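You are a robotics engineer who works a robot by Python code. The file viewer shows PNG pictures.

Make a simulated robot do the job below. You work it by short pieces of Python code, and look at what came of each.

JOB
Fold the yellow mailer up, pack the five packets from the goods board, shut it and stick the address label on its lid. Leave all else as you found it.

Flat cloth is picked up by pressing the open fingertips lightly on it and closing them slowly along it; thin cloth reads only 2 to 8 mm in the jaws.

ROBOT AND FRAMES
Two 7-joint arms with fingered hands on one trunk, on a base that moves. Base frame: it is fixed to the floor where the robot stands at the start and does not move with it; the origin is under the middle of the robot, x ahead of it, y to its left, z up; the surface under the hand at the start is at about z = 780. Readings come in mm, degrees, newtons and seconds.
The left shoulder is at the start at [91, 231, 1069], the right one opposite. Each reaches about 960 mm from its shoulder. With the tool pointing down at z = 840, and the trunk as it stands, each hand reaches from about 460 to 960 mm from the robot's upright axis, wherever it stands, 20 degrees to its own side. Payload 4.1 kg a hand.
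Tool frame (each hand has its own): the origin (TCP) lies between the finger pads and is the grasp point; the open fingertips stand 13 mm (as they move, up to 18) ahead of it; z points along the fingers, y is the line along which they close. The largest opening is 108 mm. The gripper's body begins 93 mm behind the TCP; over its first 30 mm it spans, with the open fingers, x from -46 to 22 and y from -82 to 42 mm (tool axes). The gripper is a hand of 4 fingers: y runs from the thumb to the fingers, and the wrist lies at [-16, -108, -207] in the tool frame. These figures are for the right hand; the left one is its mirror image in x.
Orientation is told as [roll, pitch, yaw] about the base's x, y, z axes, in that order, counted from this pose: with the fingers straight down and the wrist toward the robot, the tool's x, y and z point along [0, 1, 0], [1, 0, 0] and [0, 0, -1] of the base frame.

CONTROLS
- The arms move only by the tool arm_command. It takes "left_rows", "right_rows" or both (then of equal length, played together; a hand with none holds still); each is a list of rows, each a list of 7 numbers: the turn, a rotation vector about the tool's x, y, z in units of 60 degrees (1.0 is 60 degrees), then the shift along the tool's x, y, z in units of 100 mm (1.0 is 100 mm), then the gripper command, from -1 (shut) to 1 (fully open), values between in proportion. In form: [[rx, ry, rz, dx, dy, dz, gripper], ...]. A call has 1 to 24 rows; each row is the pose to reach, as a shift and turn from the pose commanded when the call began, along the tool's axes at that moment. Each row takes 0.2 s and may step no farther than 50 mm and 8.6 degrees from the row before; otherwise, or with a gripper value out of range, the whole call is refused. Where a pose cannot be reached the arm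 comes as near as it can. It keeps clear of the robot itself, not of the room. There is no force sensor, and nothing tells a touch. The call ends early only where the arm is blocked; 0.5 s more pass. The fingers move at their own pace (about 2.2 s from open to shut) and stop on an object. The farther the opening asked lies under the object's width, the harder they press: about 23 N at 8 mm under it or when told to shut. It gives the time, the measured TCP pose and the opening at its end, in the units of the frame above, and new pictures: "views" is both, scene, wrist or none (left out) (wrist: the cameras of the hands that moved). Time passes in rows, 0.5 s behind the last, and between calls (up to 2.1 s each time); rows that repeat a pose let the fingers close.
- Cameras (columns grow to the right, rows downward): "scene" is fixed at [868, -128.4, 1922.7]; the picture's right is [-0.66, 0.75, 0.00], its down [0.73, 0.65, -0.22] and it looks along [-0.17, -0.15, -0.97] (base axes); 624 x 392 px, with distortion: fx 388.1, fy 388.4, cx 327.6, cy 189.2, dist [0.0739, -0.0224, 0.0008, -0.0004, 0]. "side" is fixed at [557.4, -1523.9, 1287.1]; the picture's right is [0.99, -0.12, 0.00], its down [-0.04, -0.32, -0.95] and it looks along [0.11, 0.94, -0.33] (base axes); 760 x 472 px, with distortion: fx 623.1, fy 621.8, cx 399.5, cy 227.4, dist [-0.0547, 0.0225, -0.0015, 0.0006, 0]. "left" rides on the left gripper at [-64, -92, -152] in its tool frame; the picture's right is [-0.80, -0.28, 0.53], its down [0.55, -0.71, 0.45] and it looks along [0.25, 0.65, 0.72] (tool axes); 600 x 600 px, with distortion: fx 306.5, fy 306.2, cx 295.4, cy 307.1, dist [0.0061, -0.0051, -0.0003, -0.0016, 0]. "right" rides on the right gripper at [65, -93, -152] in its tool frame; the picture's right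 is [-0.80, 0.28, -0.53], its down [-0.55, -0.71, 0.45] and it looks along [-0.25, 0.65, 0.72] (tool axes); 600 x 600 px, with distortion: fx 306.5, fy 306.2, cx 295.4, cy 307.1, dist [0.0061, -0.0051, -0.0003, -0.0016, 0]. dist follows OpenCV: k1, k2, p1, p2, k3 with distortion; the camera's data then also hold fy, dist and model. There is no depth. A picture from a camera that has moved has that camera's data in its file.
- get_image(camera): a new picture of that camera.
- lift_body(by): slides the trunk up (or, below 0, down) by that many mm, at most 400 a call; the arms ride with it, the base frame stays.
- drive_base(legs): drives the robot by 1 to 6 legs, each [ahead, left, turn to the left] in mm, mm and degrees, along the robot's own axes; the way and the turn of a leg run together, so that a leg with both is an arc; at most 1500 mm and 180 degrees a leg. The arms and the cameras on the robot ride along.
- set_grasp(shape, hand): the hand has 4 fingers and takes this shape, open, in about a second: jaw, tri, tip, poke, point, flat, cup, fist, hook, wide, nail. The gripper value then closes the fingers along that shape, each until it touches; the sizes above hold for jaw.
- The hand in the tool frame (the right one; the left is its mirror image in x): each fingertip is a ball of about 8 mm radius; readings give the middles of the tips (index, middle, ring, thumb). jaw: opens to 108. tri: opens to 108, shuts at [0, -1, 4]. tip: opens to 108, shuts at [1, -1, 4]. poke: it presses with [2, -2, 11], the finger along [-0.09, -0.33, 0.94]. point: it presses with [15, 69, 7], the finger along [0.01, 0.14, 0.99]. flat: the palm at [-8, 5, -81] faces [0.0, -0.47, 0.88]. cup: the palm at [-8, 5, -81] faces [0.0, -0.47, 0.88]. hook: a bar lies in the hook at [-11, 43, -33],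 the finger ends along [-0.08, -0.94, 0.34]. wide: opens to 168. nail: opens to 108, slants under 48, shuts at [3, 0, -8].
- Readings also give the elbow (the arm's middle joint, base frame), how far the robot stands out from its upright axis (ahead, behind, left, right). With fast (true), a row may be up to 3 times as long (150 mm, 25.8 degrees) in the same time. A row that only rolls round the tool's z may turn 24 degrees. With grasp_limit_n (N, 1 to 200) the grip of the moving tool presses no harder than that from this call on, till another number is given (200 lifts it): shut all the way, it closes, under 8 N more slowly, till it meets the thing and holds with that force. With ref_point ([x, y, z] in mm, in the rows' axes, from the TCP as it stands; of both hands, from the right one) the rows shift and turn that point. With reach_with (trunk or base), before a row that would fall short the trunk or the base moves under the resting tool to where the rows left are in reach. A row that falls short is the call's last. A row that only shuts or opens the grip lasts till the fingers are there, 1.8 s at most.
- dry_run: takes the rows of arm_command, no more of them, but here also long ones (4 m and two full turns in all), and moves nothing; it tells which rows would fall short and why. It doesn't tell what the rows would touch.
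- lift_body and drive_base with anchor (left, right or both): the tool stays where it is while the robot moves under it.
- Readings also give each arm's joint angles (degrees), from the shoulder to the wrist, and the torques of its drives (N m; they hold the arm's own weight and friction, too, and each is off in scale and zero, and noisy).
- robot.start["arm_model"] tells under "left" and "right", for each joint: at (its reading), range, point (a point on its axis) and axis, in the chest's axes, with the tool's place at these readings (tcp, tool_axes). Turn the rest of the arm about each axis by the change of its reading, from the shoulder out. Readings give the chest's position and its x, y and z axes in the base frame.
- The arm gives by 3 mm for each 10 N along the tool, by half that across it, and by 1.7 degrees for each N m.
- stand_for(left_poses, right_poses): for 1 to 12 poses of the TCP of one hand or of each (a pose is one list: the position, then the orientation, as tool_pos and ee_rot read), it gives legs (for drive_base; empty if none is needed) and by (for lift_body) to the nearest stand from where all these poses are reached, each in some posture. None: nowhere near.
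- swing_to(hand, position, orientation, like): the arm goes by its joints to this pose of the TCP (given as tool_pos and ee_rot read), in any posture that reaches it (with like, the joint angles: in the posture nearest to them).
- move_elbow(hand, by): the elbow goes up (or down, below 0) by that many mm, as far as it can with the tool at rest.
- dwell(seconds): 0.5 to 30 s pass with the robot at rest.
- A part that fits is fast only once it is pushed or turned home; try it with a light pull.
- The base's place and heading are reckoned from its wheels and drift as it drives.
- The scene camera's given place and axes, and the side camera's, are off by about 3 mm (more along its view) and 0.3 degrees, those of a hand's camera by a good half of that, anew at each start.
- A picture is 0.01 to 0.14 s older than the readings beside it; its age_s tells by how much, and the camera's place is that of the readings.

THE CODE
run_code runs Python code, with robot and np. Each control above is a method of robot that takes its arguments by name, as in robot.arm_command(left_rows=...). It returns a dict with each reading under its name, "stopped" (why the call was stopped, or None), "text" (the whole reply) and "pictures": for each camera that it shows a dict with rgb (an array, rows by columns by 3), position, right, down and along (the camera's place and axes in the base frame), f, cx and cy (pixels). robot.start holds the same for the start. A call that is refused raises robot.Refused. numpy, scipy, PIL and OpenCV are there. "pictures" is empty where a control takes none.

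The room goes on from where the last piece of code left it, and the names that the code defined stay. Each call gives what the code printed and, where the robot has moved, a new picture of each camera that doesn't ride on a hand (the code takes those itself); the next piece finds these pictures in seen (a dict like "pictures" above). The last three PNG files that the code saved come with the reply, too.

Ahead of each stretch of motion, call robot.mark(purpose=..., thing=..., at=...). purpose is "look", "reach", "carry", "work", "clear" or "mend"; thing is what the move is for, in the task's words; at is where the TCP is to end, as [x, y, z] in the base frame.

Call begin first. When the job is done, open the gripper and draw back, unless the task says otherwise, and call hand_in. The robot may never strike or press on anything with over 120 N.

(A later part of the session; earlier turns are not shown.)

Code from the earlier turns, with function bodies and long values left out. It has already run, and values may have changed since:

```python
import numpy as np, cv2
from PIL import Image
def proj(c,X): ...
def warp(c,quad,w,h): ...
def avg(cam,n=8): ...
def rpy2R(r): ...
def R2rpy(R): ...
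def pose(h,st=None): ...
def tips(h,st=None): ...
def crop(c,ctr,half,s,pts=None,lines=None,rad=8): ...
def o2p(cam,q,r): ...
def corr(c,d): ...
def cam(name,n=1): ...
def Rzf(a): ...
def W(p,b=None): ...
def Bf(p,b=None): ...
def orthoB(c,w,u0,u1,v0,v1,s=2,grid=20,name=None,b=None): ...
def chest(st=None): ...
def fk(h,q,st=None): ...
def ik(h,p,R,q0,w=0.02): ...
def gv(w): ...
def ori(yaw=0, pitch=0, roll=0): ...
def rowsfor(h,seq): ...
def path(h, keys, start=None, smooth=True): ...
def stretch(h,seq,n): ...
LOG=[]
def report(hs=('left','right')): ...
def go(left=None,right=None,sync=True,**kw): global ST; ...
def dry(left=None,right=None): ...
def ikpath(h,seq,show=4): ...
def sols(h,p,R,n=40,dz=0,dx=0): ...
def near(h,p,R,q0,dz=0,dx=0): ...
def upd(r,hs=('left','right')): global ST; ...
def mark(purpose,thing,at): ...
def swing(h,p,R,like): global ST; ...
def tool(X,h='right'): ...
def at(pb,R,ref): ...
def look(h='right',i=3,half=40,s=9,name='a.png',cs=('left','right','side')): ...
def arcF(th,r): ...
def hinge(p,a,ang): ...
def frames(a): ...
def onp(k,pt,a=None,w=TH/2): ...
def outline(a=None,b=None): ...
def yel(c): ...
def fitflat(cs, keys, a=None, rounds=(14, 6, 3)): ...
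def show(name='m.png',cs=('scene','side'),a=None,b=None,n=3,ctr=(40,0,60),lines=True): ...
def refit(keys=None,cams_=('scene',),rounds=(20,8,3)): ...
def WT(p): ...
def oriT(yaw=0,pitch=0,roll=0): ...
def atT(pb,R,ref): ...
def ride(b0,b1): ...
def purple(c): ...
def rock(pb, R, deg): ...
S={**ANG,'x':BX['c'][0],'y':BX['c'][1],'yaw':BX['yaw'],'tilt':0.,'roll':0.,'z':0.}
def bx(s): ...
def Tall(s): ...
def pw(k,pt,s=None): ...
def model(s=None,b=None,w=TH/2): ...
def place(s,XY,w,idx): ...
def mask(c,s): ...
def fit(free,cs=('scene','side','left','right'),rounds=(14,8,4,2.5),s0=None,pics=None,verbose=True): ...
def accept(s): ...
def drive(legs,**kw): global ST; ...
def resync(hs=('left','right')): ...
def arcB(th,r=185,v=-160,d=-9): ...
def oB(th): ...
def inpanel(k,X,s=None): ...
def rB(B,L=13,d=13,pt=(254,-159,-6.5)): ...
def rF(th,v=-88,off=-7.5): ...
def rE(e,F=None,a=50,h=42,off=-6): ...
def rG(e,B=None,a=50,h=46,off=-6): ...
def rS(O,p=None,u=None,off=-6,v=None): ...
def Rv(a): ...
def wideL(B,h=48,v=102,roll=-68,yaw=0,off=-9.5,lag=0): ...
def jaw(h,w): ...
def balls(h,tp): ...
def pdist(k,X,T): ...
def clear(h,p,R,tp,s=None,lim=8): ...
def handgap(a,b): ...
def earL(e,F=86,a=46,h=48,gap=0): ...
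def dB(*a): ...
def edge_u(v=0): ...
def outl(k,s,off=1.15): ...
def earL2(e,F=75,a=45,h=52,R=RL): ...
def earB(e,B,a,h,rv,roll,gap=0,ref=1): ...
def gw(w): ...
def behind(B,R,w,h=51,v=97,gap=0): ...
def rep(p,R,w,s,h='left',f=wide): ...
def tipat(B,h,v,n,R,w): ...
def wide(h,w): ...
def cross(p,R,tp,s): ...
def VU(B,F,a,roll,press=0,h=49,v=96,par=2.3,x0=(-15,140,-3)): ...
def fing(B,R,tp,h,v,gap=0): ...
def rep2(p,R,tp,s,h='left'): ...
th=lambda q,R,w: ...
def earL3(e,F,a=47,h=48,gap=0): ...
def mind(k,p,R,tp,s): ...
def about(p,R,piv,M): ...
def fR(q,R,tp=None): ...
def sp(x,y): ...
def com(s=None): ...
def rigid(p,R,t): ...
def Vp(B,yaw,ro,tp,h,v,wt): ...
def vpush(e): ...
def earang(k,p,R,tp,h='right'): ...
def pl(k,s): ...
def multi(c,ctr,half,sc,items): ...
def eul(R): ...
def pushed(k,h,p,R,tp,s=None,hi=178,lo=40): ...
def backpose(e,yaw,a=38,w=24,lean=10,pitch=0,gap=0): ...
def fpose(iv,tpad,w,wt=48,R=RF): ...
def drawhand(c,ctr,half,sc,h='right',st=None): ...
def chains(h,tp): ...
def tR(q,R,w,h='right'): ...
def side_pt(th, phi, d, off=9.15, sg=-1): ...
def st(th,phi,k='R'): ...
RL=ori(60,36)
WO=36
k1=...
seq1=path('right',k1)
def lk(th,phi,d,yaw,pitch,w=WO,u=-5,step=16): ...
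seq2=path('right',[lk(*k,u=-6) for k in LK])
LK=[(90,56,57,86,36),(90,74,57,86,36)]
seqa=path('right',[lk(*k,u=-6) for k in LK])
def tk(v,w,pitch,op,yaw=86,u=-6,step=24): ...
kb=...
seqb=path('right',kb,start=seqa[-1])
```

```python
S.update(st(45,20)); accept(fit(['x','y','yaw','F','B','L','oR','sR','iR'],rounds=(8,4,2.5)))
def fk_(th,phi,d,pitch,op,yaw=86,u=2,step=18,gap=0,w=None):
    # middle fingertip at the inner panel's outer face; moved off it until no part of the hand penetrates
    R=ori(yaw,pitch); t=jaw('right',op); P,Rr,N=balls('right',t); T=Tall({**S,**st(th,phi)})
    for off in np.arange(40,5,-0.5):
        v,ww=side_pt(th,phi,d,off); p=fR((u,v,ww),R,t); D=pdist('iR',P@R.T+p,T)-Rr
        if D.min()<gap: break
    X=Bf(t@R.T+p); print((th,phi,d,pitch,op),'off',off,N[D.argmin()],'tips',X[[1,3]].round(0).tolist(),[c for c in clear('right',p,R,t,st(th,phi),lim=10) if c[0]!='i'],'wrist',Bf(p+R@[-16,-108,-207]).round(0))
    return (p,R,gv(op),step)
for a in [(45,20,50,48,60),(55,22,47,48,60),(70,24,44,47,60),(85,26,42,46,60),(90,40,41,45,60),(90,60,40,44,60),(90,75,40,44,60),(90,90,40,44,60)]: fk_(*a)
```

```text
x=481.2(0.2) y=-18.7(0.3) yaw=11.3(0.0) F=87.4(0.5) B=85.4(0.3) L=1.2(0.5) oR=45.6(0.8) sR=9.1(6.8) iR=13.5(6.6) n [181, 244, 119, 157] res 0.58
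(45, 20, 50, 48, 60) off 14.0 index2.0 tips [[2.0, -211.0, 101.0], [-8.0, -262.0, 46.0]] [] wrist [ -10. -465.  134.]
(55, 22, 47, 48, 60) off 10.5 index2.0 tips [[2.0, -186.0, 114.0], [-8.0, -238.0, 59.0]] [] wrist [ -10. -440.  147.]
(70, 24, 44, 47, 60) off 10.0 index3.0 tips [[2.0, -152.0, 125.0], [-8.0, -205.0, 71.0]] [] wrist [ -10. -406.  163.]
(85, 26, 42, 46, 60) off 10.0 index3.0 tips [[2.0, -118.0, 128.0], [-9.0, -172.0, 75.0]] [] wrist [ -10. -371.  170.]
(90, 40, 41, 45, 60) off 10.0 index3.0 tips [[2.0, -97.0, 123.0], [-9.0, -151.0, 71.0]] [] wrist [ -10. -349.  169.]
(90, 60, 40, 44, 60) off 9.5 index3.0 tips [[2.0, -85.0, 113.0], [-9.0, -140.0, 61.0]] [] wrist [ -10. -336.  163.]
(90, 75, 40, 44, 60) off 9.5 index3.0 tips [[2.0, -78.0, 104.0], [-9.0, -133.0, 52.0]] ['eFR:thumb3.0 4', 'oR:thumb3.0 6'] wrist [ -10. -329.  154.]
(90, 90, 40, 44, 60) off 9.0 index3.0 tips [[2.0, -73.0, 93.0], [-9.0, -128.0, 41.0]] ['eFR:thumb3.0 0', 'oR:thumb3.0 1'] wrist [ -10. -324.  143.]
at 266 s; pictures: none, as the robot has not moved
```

```python
accept({'x':481.8,'y':-18.1,'yaw':11.4,'F':84.5,'B':86,'L':0})
c=cam('side',3); p,R=pose('right'); wr=p+R@[-16,-108,-207]
im,_=crop(c,proj(c,wr),(80,60),6,[wr,wr-[0,0,60]],rad=45); Image.fromarray(im).save('a.png')
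print(Bf(wr))
A1=[(45,22,52,45,60,74,2,18,5),(55,23,47,45,60,77),(70,25,44,45,60,81),(85,27,42,45,60,85),(90,40,41,45,60,87),(90,60,40,44,60,88),(90,75,40,44,60,89),(90,90,40,44,60,90)]
K1=[fk_(*a) for a in A1]
seq=path('right',[(K1[0][0]+dB(-3,-18,30),K1[0][1],gv(60),20),(K1[0][0]+dB(-2,-10,6),K1[0][1],gv(60),20)]+K1)
for p_,R_,g in seq[:6]:
    t=jaw('right',60); print(Bf(t[[1,3]]@R_.T+p_).round(0).tolist(),clear('right',p_,R_,t,lim=10),Bf(p_+R_@[-16,-108,-207]).round(0))
_=ikpath('right',seq,3)
```

```text
[ -19.98 -467.09  201.27]
(45, 22, 52, 45, 60) off 23.5 index2.0 tips [[2.0, -219.0, 100.0], [-20.0, -270.0, 48.0]] [] wrist [ -62. -463.  146.]
(55, 23, 47, 45, 60) off 14.5 index2.0 tips [[2.0, -189.0, 114.0], [-17.0, -241.0, 62.0]] [] wrist [ -49. -436.  160.]
(70, 25, 44, 45, 60) off 11.5 index3.0 tips [[2.0, -153.0, 126.0], [-13.0, -206.0, 73.0]] [] wrist [ -32. -403.  172.]
(85, 27, 42, 45, 60) off 10.5 index3.0 tips [[2.0, -118.0, 128.0], [-10.0, -172.0, 76.0]] [] wrist [ -14. -370.  174.]
(90, 40, 41, 45, 60) off 9.5 index3.0 tips [[2.0, -97.0, 123.0], [-8.0, -151.0, 70.0]] [] wrist [  -5. -349.  169.]
(90, 60, 40, 44, 60) off 9.5 index3.0 tips [[2.0, -85.0, 113.0], [-7.0, -140.0, 61.0]] [] wrist [  -1. -336.  163.]
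(90, 75, 40, 44, 60) off 9.0 index3.0 tips [[2.0, -77.0, 103.0], [-6.0, -133.0, 52.0]] ['eFR:thumb3.0 5', 'oR:thumb3.0 6'] wrist [   3. -329.  154.]
(90, 90, 40, 44, 60) off 9.0 index3.0 tips [[2.0, -73.0, 93.0], [-5.0, -129.0, 41.0]] ['eBR:thumb3.0 10', 'eFR:thumb3.0 1', 'oR:thumb3.0 2'] wrist [   8. -325.  143.]
[[3.0, -229.0, 138.0], [-16.0, -282.0, 86.0]] [] [ -48. -476.  186.]
[[-1.0, -234.0, 123.0], [-22.0, -285.0, 71.0]] [] [ -65. -478.  169.]
[[0.0, -227.0, 106.0], [-21.0, -279.0, 53.0]] [] [ -64. -472.  152.]
[[2.0, -212.0, 103.0], [-19.0, -264.0, 51.0]] ['iR:index2.0 -0'] [ -59. -457.  149.]
[[2.0, -196.0, 111.0], [-18.0, -248.0, 58.0]] ['iR:middle2.8 -9'] [ -52. -443.  157.]
[[2.0, -180.0, 117.0], [-16.0, -232.0, 65.0]] ['iR:ring3.0 3'] [ -45. -428.  163.]
0 [ 38.  45. -14.  66. 130. -87. -79.] err 0.0 elbow [ 188. -478.  993.]
3 [ 35.  44. -14.  68. 128. -82. -81.] err 0.0 elbow [ 174. -473.  971.]
6 [ 37.  42. -17.  73. 128. -82. -78.] err 0.0 elbow [ 187. -461.  971.]
9 [ 39.  38. -20.  74. 127. -83. -77.] err 0.0 elbow [ 206. -437.  969.]
12 [ 41.  34. -23.  69. 125. -85. -81.] err 0.0 elbow [ 221. -407.  961.]
at 266 s; pictures: a.png
```

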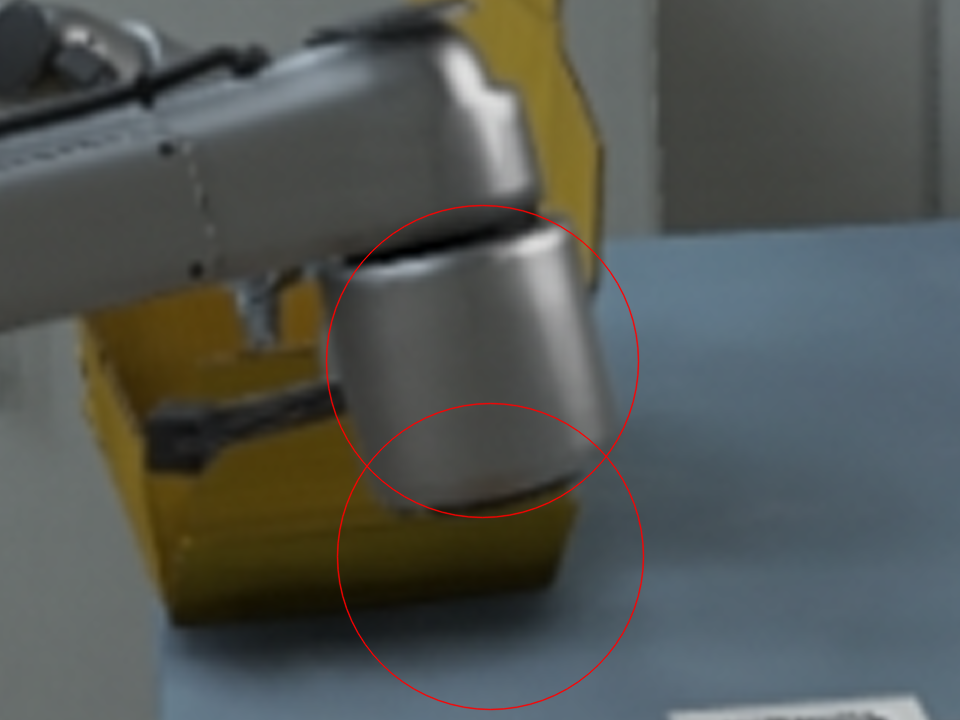

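```python
mark('work','yellow mailer: right inner panel',seq[-1][0])
go(right=seq)
S.update(st(90,90))
show('m.png',cs=('scene','side','left','right'),ctr=(20,-60,60))
print(Bf(tips('right')).round(1))
```

```text
left box [ 47.6 118.6  35.2] err [1.8 2.7 4.1] rot err [-0.1  0.5  0. ] w 88.1 q [25.1, 47.2, -43.5, 104.5, 79.7, -13.5, 21.4]
right box [  -8.9 -101.9   71.1] err [-0.6  1.2  2.1] rot err [ 0.2 -0.1 -0. ] w 60.9 q [41.1, 34.3, -23.4, 70.2, 125.5, -84.5, -80.4]
[[ -17.3  -72.    94.8]
 [   0.8  -72.1   95. ]
 [  18.5  -75.1   97.7]
 [  -4.9 -126.4   42.6]]
at 269 s; pictures: scene, side, m.png
```

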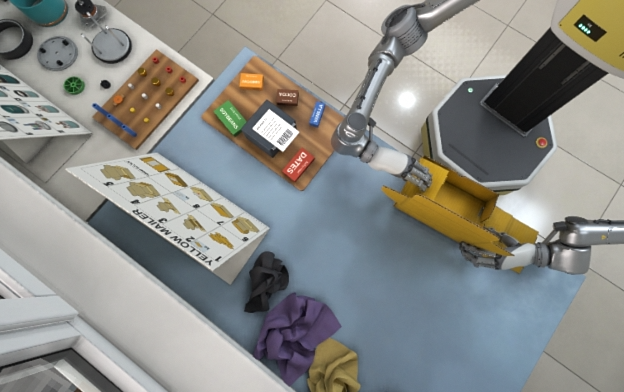

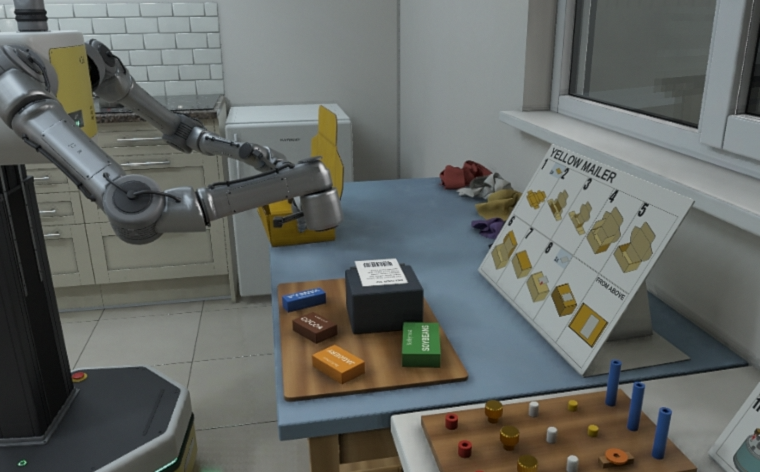

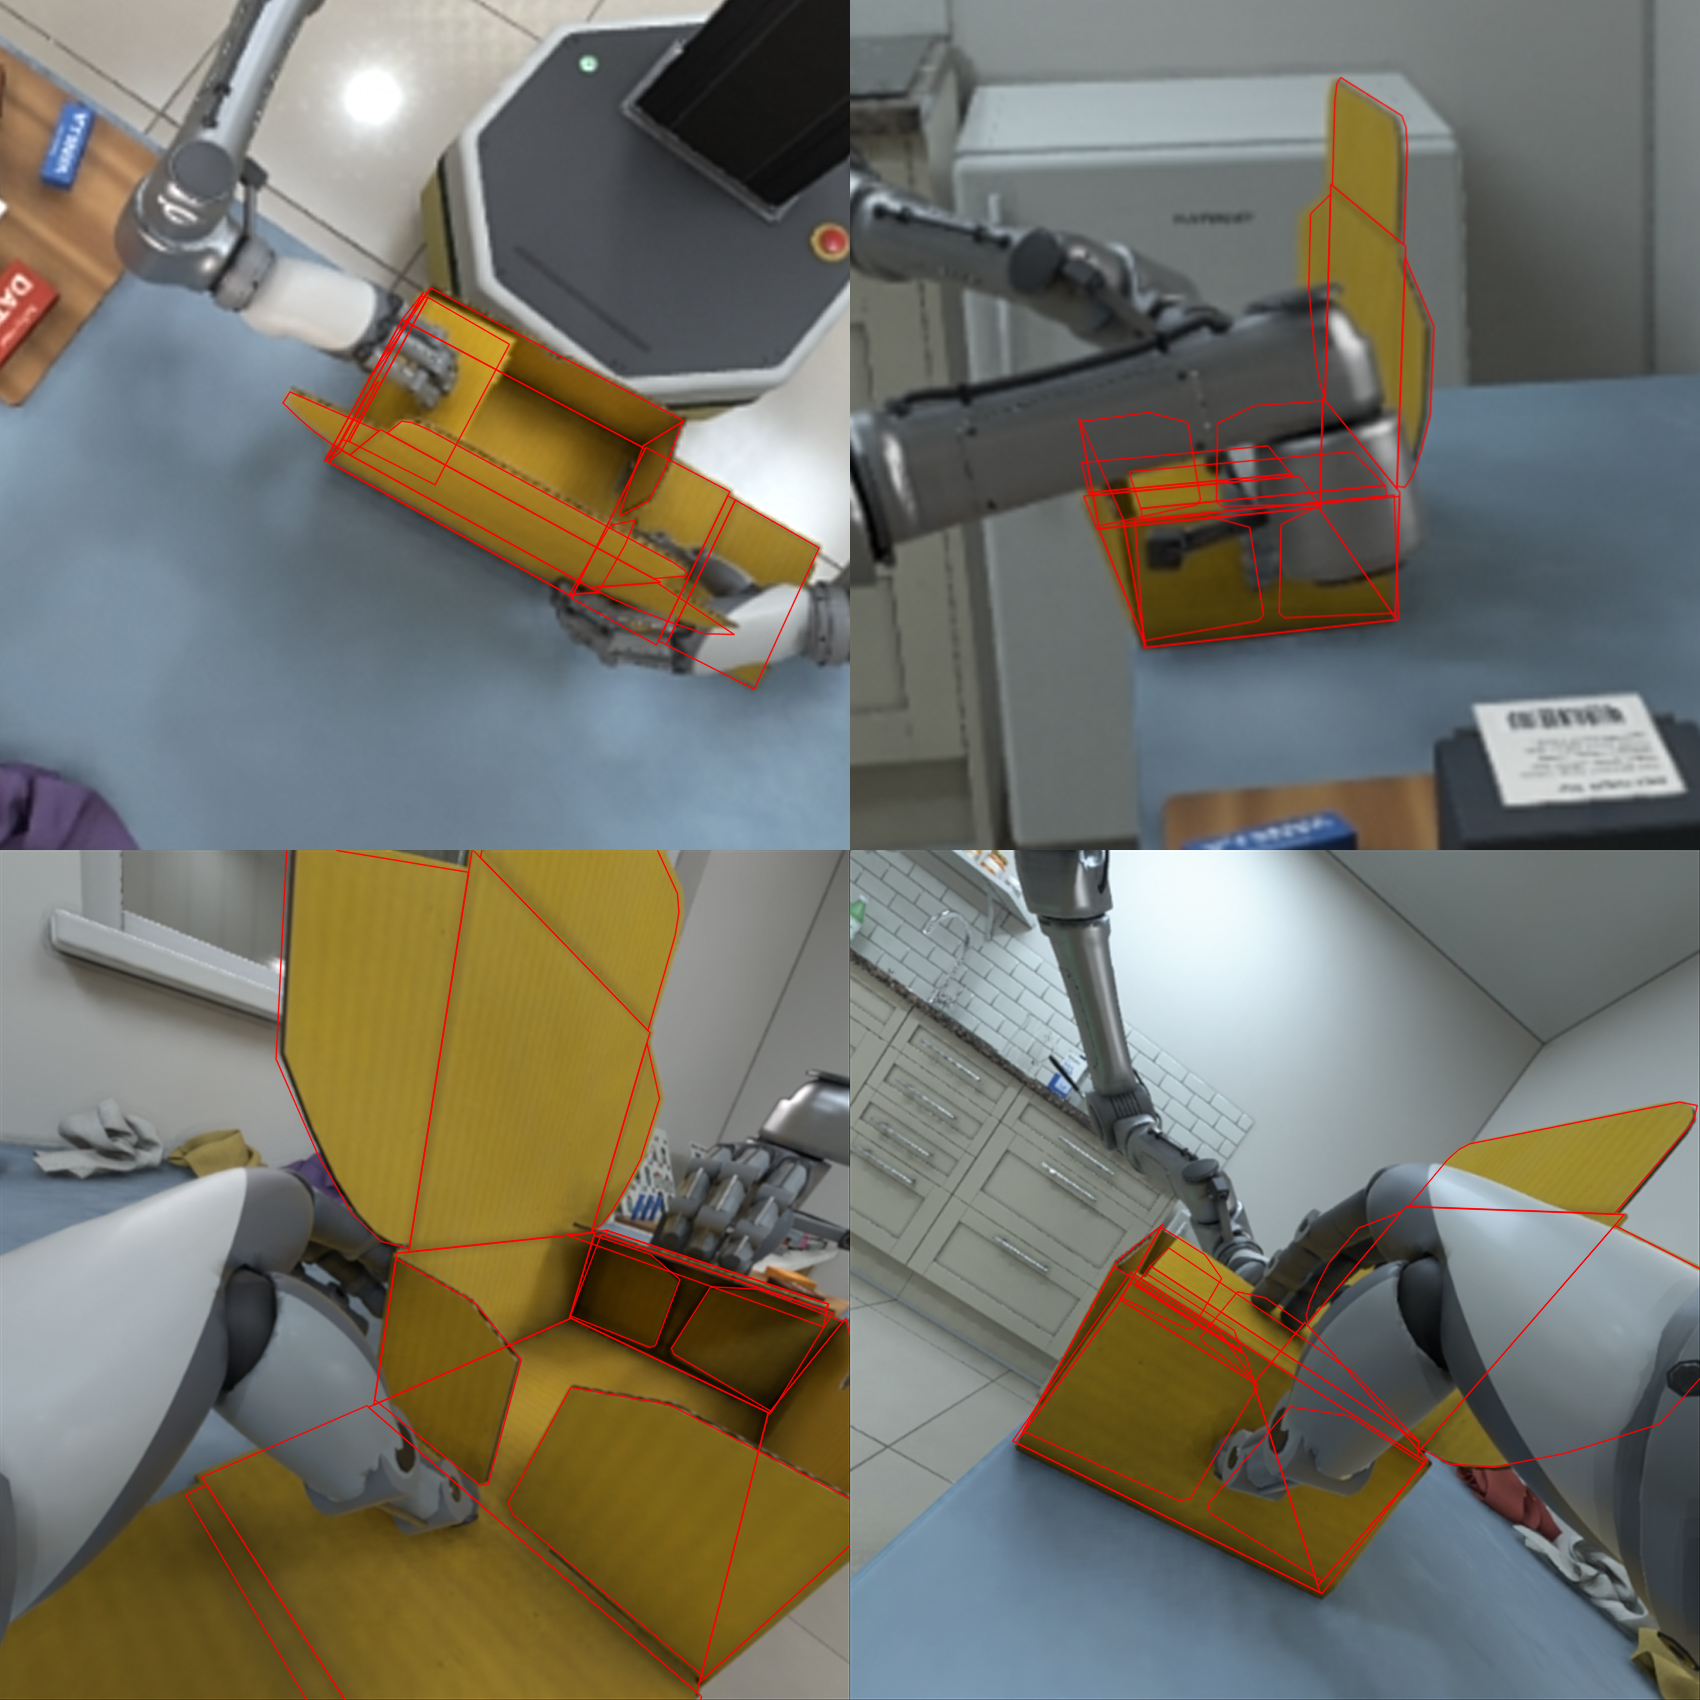

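```python
def rollk(phi,d=40,tv=128.3,tw=41,h='right',step=12):
    sg=-1 if h=='right' else 1
    v,w=side_pt(90,phi,d,sg=sg); dy=tv-abs(v); dw=w-tw; D=np.hypot(dy,dw)
    op=max(0,(D-17)*108/106); t=jaw(h,op); dd=t[1]-t[3]
    pitch=np.degrees(np.arctan2(dw,dy)+np.arctan2(dd[2],dd[1])); R=ori(-90*sg,pitch)
    p=W((-5,sg*tv,tw))-R@t[3]
    print(phi,'op %.0f pitch %.0f'%(op,pitch),Bf(t@R.T+p).round(0).tolist(),clear(h,p,R,t,st(90,phi,'R' if h=='right' else 'L'),lim=5))
    return (p,R,gv(op),step)
K2=[rollk(a) for a in (102,114,126,138,150,160)]
_=[rollk(a) for a in (170,180)]
seq=path('right',[k+(1.5,) for k in K2])
print(len(seq)); _=ikpath('right',seq,3)
mark('work','yellow mailer: right inner panel',seq[-1][0])
go(right=seq,grasp_limit_n=15)
S.update(st(90,158))
show('m.png',cs=('scene','side','left','right'),ctr=(20,-60,60))
print(Bf(tips('right')).round(1))
```

```text
102 op 55 pitch 38 [[-17.0, -72.0, 84.0], [2.0, -71.0, 84.0], [20.0, -74.0, 87.0], [-5.0, -128.0, 41.0]] ['eFR:thumb3.0 0', 'oR:thumb3.0 1', 'iR:index3.0 -0']
114 op 50 pitch 32 [[-17.0, -72.0, 74.0], [3.0, -72.0, 75.0], [21.0, -74.0, 78.0], [-5.0, -128.0, 41.0]] ['eFR:thumb3.0 0', 'oR:thumb3.0 1', 'iR:index3.0 -0']
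126 op 43 pitch 26 [[-16.0, -74.0, 66.0], [3.0, -74.0, 66.0], [21.0, -76.0, 69.0], [-5.0, -128.0, 41.0]] ['eFR:thumb3.0 0', 'oR:thumb3.0 1', 'iR:index3.0 -0']
138 op 37 pitch 20 [[-16.0, -78.0, 58.0], [3.0, -78.0, 58.0], [22.0, -79.0, 61.0], [-5.0, -128.0, 41.0]] ['eFR:thumb3.0 0', 'oR:thumb3.0 1', 'iR:index3.0 -0']
150 op 30 pitch 14 [[-15.0, -83.0, 50.0], [4.0, -83.0, 50.0], [22.0, -84.0, 54.0], [-5.0, -128.0, 41.0]] ['eFR:thumb3.0 0', 'oR:thumb3.0 1', 'iR:index3.0 -0']
160 op 23 pitch 8 [[-15.0, -89.0, 45.0], [4.0, -89.0, 45.0], [22.0, -89.0, 49.0], [-5.0, -128.0, 41.0]] ['eFR:thumb3.0 0', 'oR:thumb3.0 1', 'iR:index3.0 -0']
170 op 17 pitch 3 [[-14.0, -95.0, 41.0], [5.0, -95.0, 41.0], [23.0, -95.0, 45.0], [-5.0, -128.0, 41.0]] ['eFR:thumb3.0 0', 'oR:thumb3.0 1', 'iR:index3.0 -0']
180 op 10 pitch -3 [[-14.0, -102.0, 39.0], [5.0, -102.0, 39.0], [23.0, -102.0, 43.0], [-5.0, -128.0, 41.0]] ['eBR:middle3.0 4', 'eFR:thumb3.0 0', 'oR:thumb3.0 1', 'iR:index3.0 -0']
9
0 [ 42.  35. -25.  71. 123. -83. -79.] err 0.0 elbow [ 221. -411.  967.]
3 [ 44.  38. -31.  79. 115. -79. -72.] err 0.0 elbow [ 226. -421.  982.]
6 [ 46.  39. -37.  85. 105. -77. -64.] err 0.0 elbow [ 234. -426.  999.]
8 [ 48.  40. -40.  88. 100. -77. -60.] err 0.0 elbow [ 241. -426. 1010.]
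left box [ 47.6 118.6  35.2] err [1.8 2.7 4.1] rot err [-0.2  0.4  0. ] w 88.1 q [25.0, 47.2, -43.4, 104.5, 79.5, -13.5, 21.6]
right box [  -7.7 -108.5   47.9] err [-2.   0.2  1.4] rot err [-0.2  0.2  0.2] w 34.5 q [48.8, 40.9, -41.2, 89.1, 100.2, -76.3, -58.8]
[[ -16.3  -83.1   47.5]
 [   2.7  -81.8   47.6]
 [  19.   -80.7   52.4]
 [  -6.1 -128.4   42.6]]
at 271 s; pictures: scene, side, m.png
```

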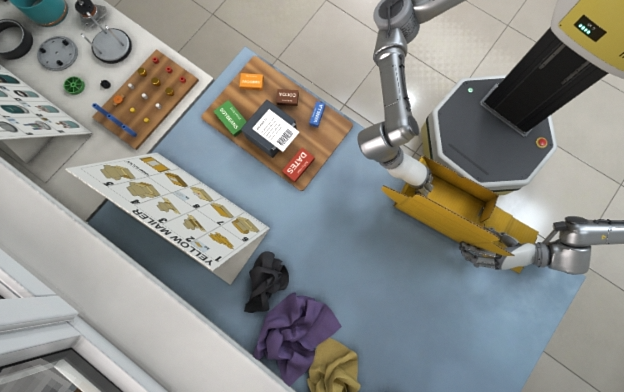

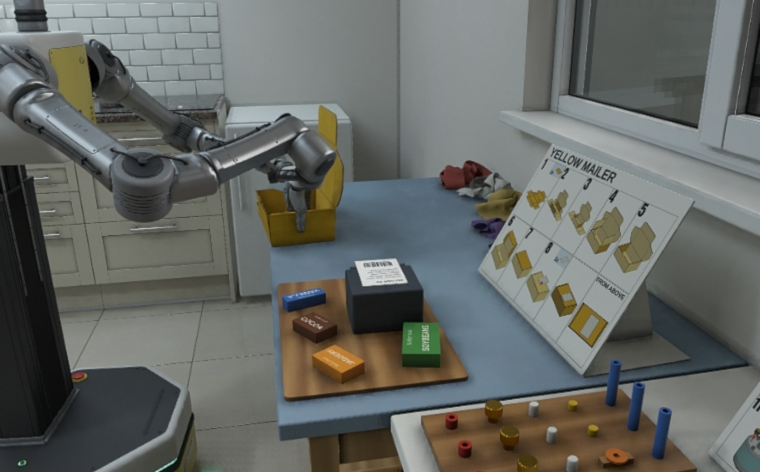

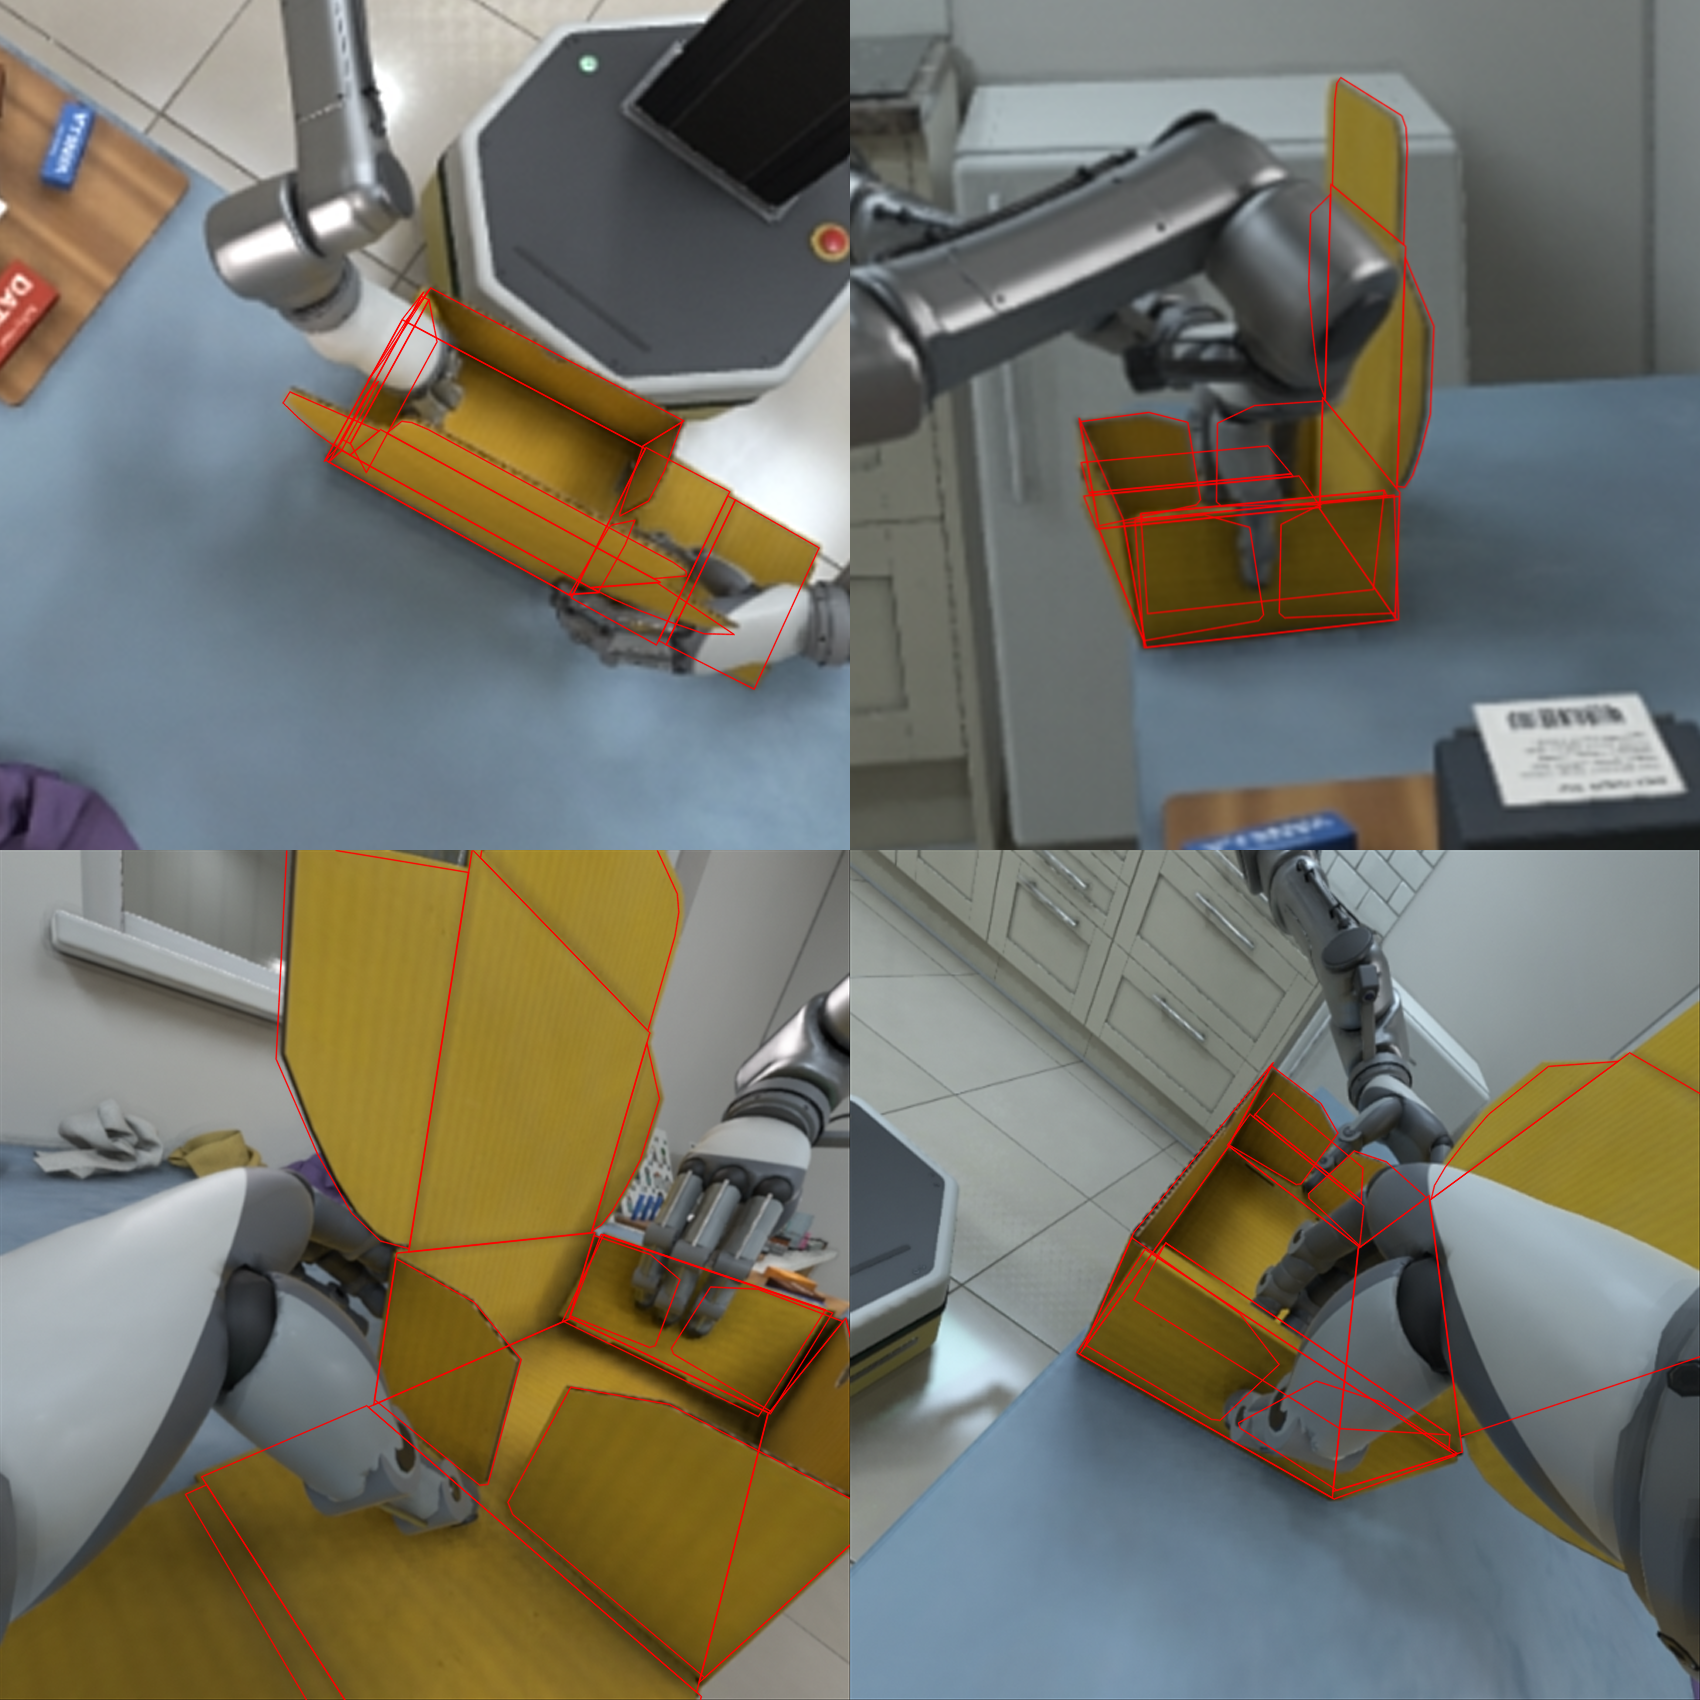

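```python
K3=[rollk(170,tv=129),rollk(180,tv=129.5)]
seq=path('right',[(K3[0][0],K3[0][1],gv(12),12,2),(K3[1][0],K3[1][1],gv(2),12,2),(K3[1][0],K3[1][1],-1,12,4)])
mark('work','yellow mailer: right inner panel',seq[-1][0])
go(right=seq,grasp_limit_n=22)
S.update(st(90,180))
show('m.png',cs=('scene','side','left','right'),ctr=(20,-60,60),lines=False)
print(Bf(tips('right')).round(1))
c=cam('left',4); im,_=crop(c,proj(c,W((0,-112,30))),(110,75),7); Image.fromarray(im).save('a.png')
```

```text
170 op 17 pitch 3 [[-14.0, -95.0, 41.0], [5.0, -95.0, 41.0], [23.0, -95.0, 45.0], [-5.0, -129.0, 41.0]] ['eFR:thumb3.0 1', 'oR:thumb3.0 2', 'iR:index3.0 -0']
180 op 11 pitch -2 [[-14.0, -102.0, 39.0], [5.0, -102.0, 39.0], [23.0, -102.0, 43.0], [-5.0, -130.0, 41.0]] ['eBR:middle3.0 4', 'eFR:thumb3.0 1', 'oR:thumb3.0 2', 'iR:index3.0 -0']
left box [ 47.5 118.8  35.1] err [1.7 2.8 4. ] rot err [-0.2  0.4  0.1] w 88.1 q [25.0, 47.2, -43.4, 104.5, 79.5, -13.5, 21.6]
right box [  -6.8 -112.6   45.8] err [-2.   2.5  2.6] rot err [ 0.2  0.1 -0. ] w 20.8 q [51.8, 41.2, -46.3, 92.4, 92.3, -77.6, -51.9]
[[ -15.8  -95.    40.6]
 [   2.9  -94.8   42.7]
 [  19.7  -94.7   45.6]
 [  -7.3 -125.5   44.7]]
at 273 s; pictures: scene, side, m.png, a.png
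```

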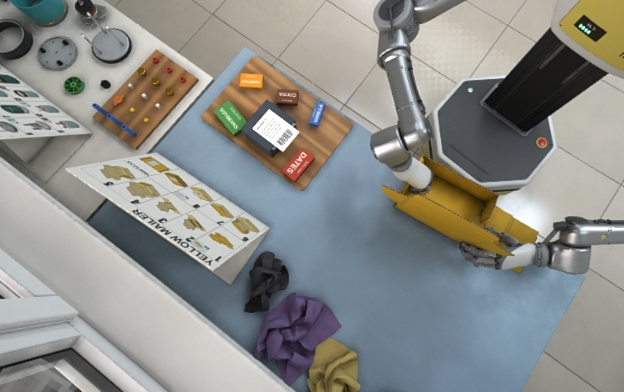

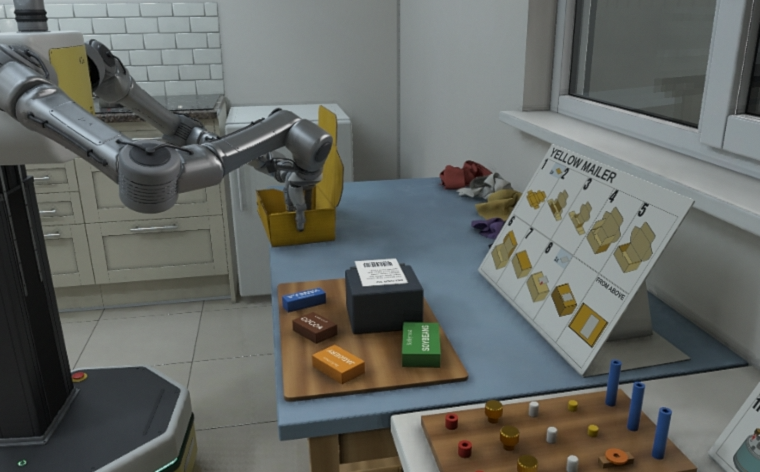

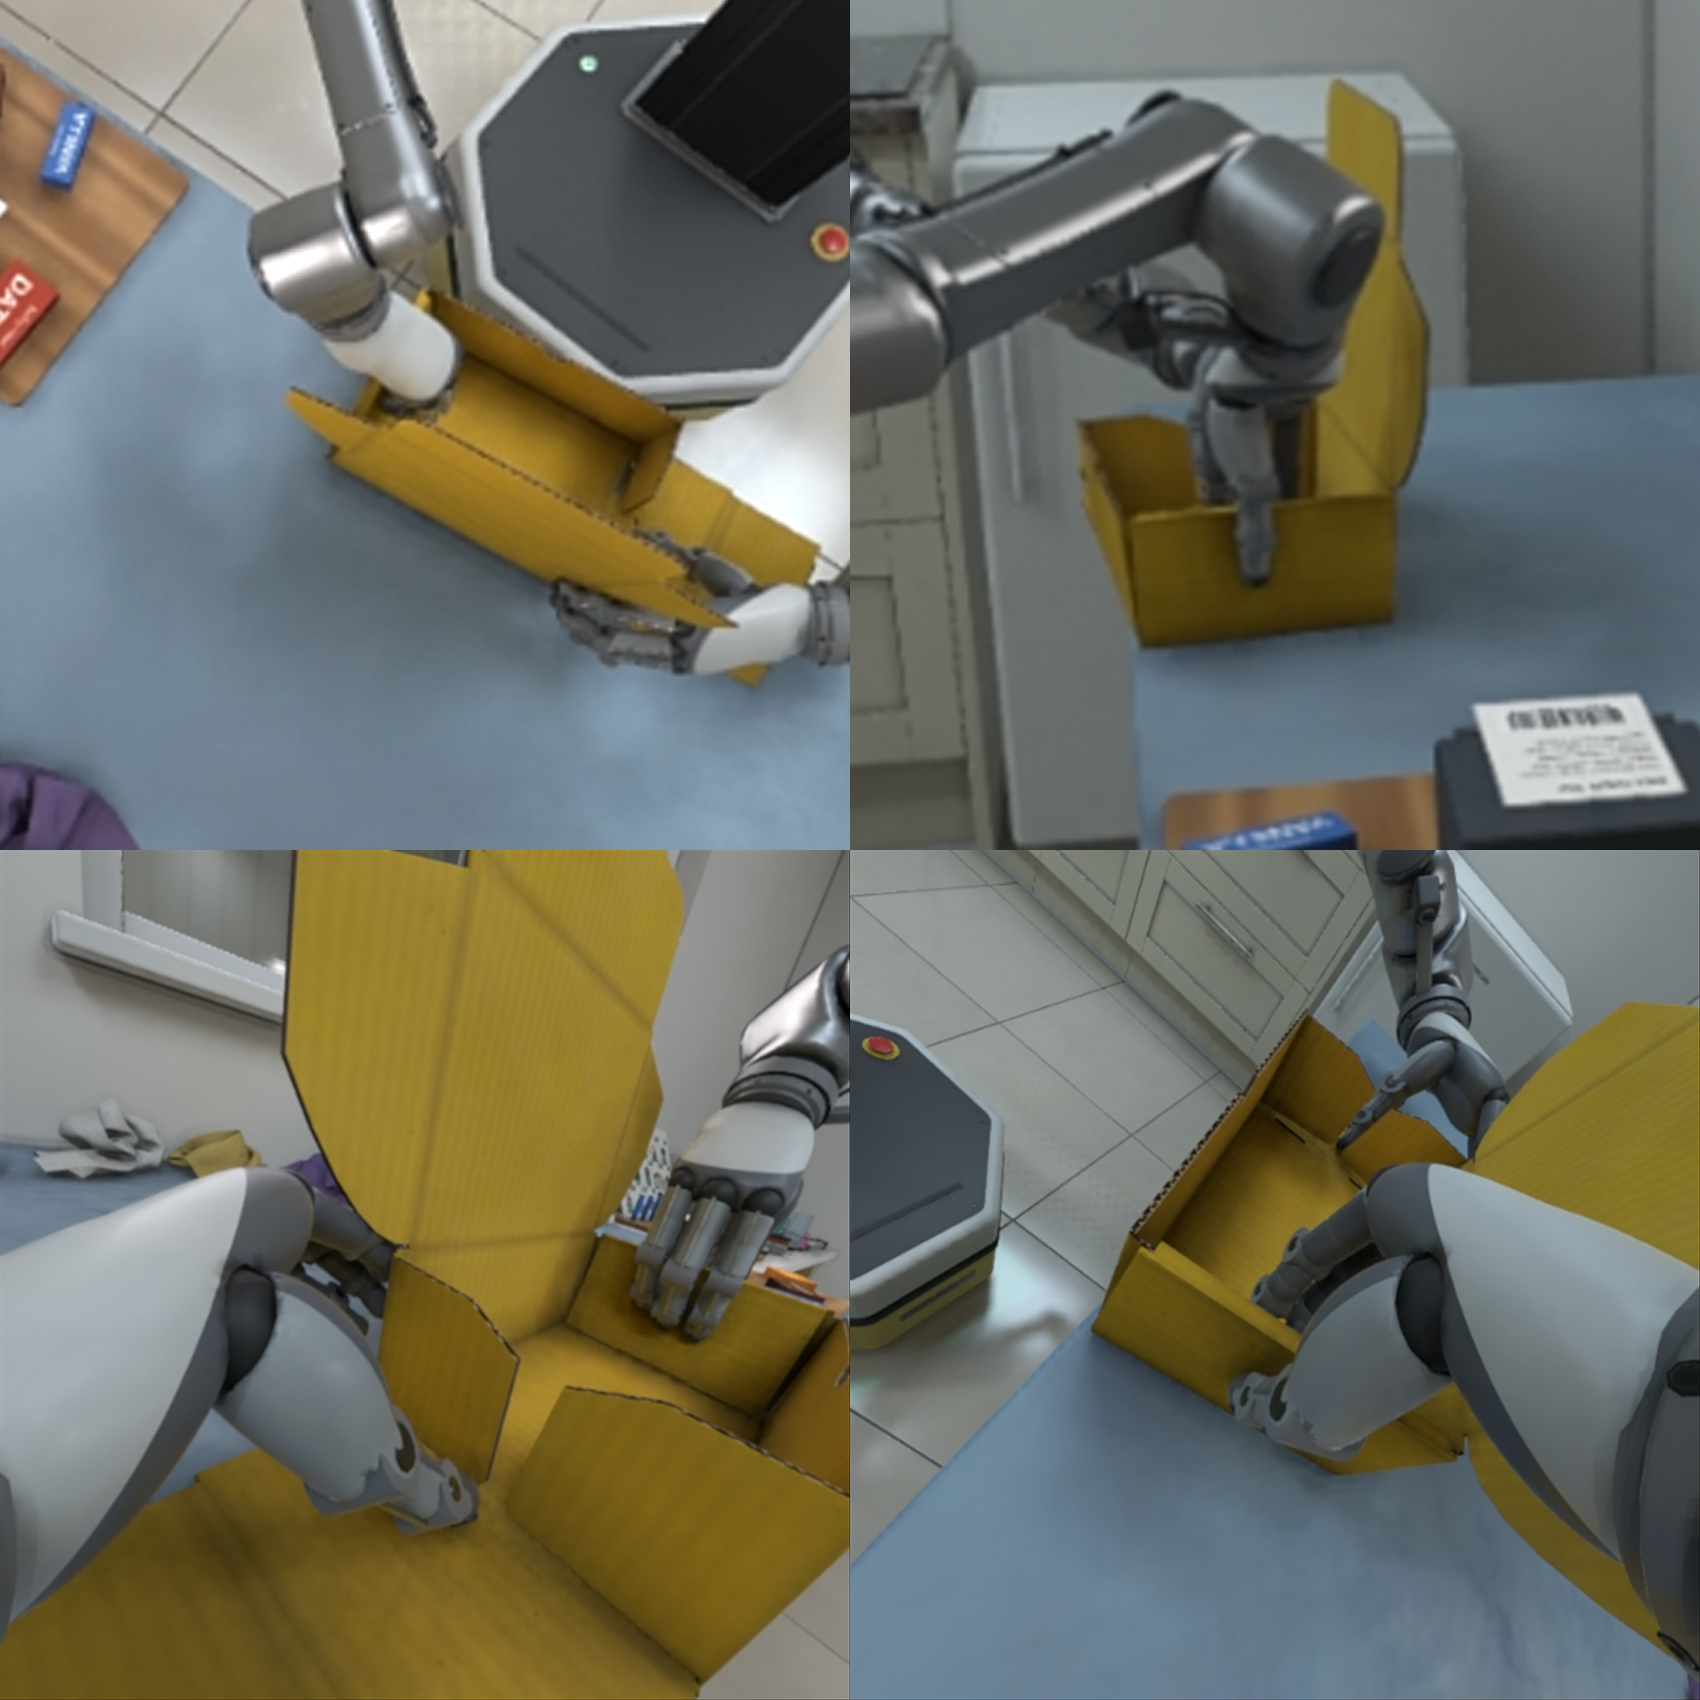

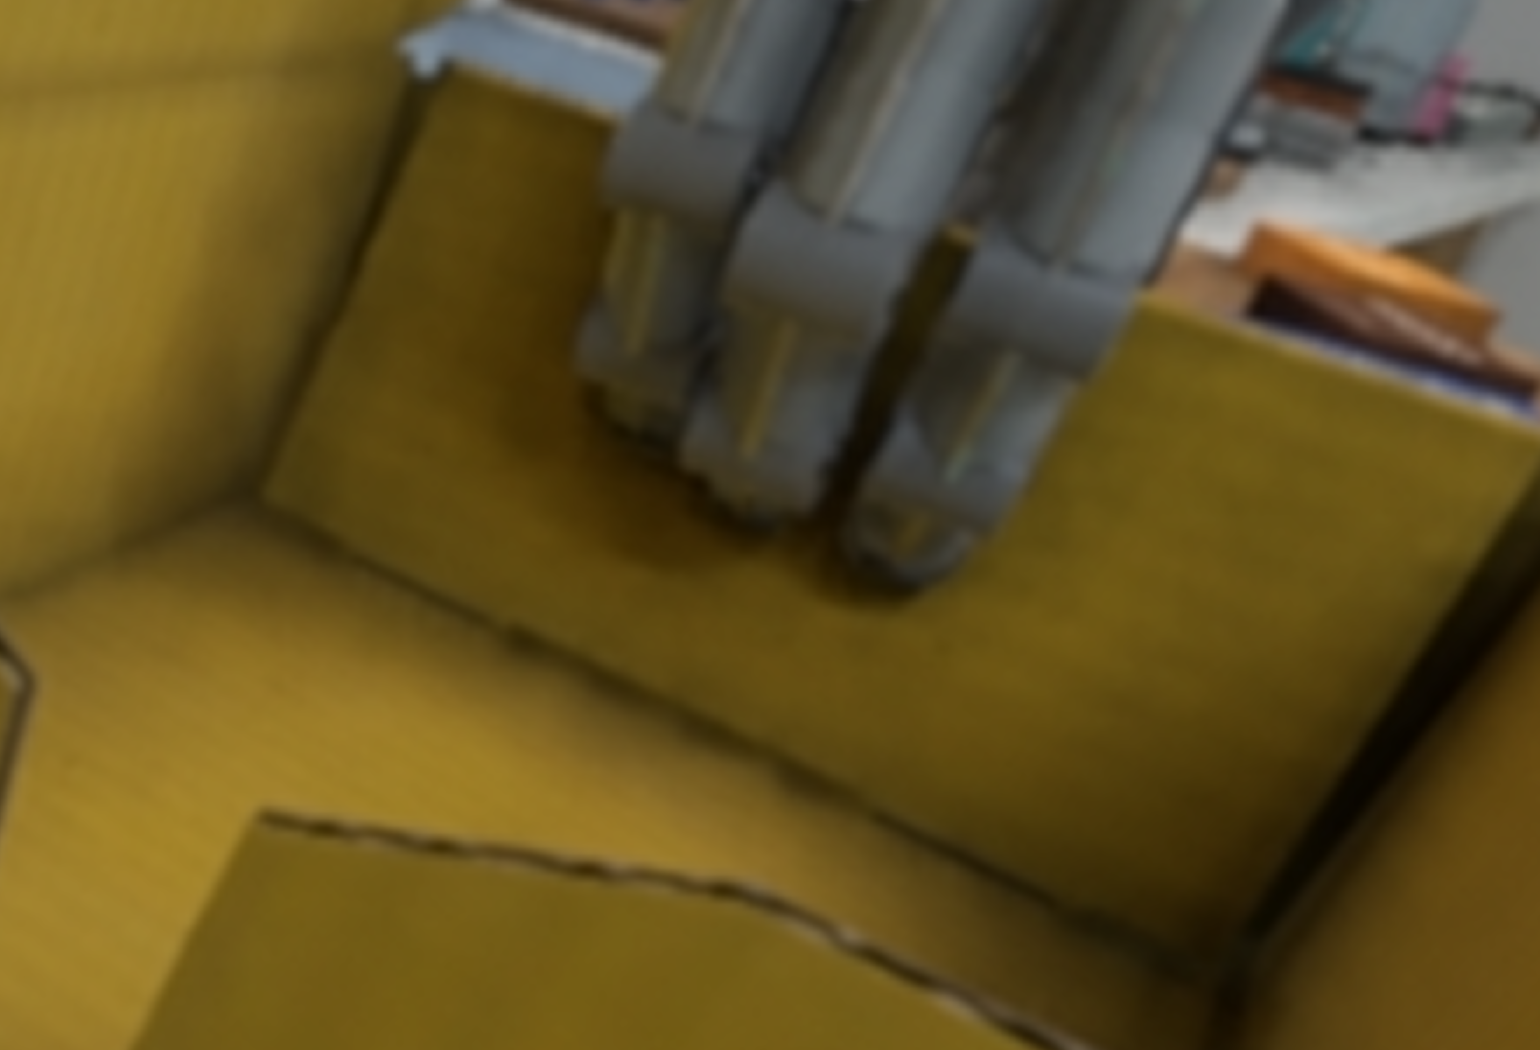

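```python
r=robot.dwell(seconds=0.8); upd(r,()); report(); print(Bf(tips('right')).round(1)); print(r['right_joint torques'], LOG[-2]['right_joint torques'] if len(LOG)>1 else '')
def tabs(name='a.png'):
    c=cam('left',4); L=[np.array([W((u,v,2.3)) for u,v in [(a,-109),(b,-109),(b,-114),(a,-114),(a,-109)]]) for a,b in [(-53,-25),(25,53)]]+[np.array([W((-68,v,2.3)),W((68,v,2.3))]) for v in (-100,-90)]
    im,_=crop(c,proj(c,W((0,-112,30))),(110,75),7,None,L); Image.fromarray(im).save(name)
tabs()
```

```text
left box [ 47.5 118.8  35.1] err [1.7 2.8 4. ] rot err [-0.2  0.4  0.1] w 88.1 q [25.0, 47.1, -43.4, 104.5, 79.5, -13.5, 21.6]
right box [  -6.8 -112.6   45.9] err [-2.   2.5  2.7] rot err [0.2 0.1 0.1] w 20.5 q [51.8, 41.2, -46.3, 92.4, 92.2, -77.6, -51.9]
[[ -15.8  -95.    40.7]
 [   2.9  -94.8   42.8]
 [  20.   -95.1   46.1]
 [  -7.3 -125.5   44.8]]
[21.5, 10.36, 9.07, 2.64, -1.08, -0.13, -0.13] [21.85, 10.24, 9.03, 3.05, -1.08, -0.1, -0.13]
at 274 s; pictures: scene, side, a.png
```

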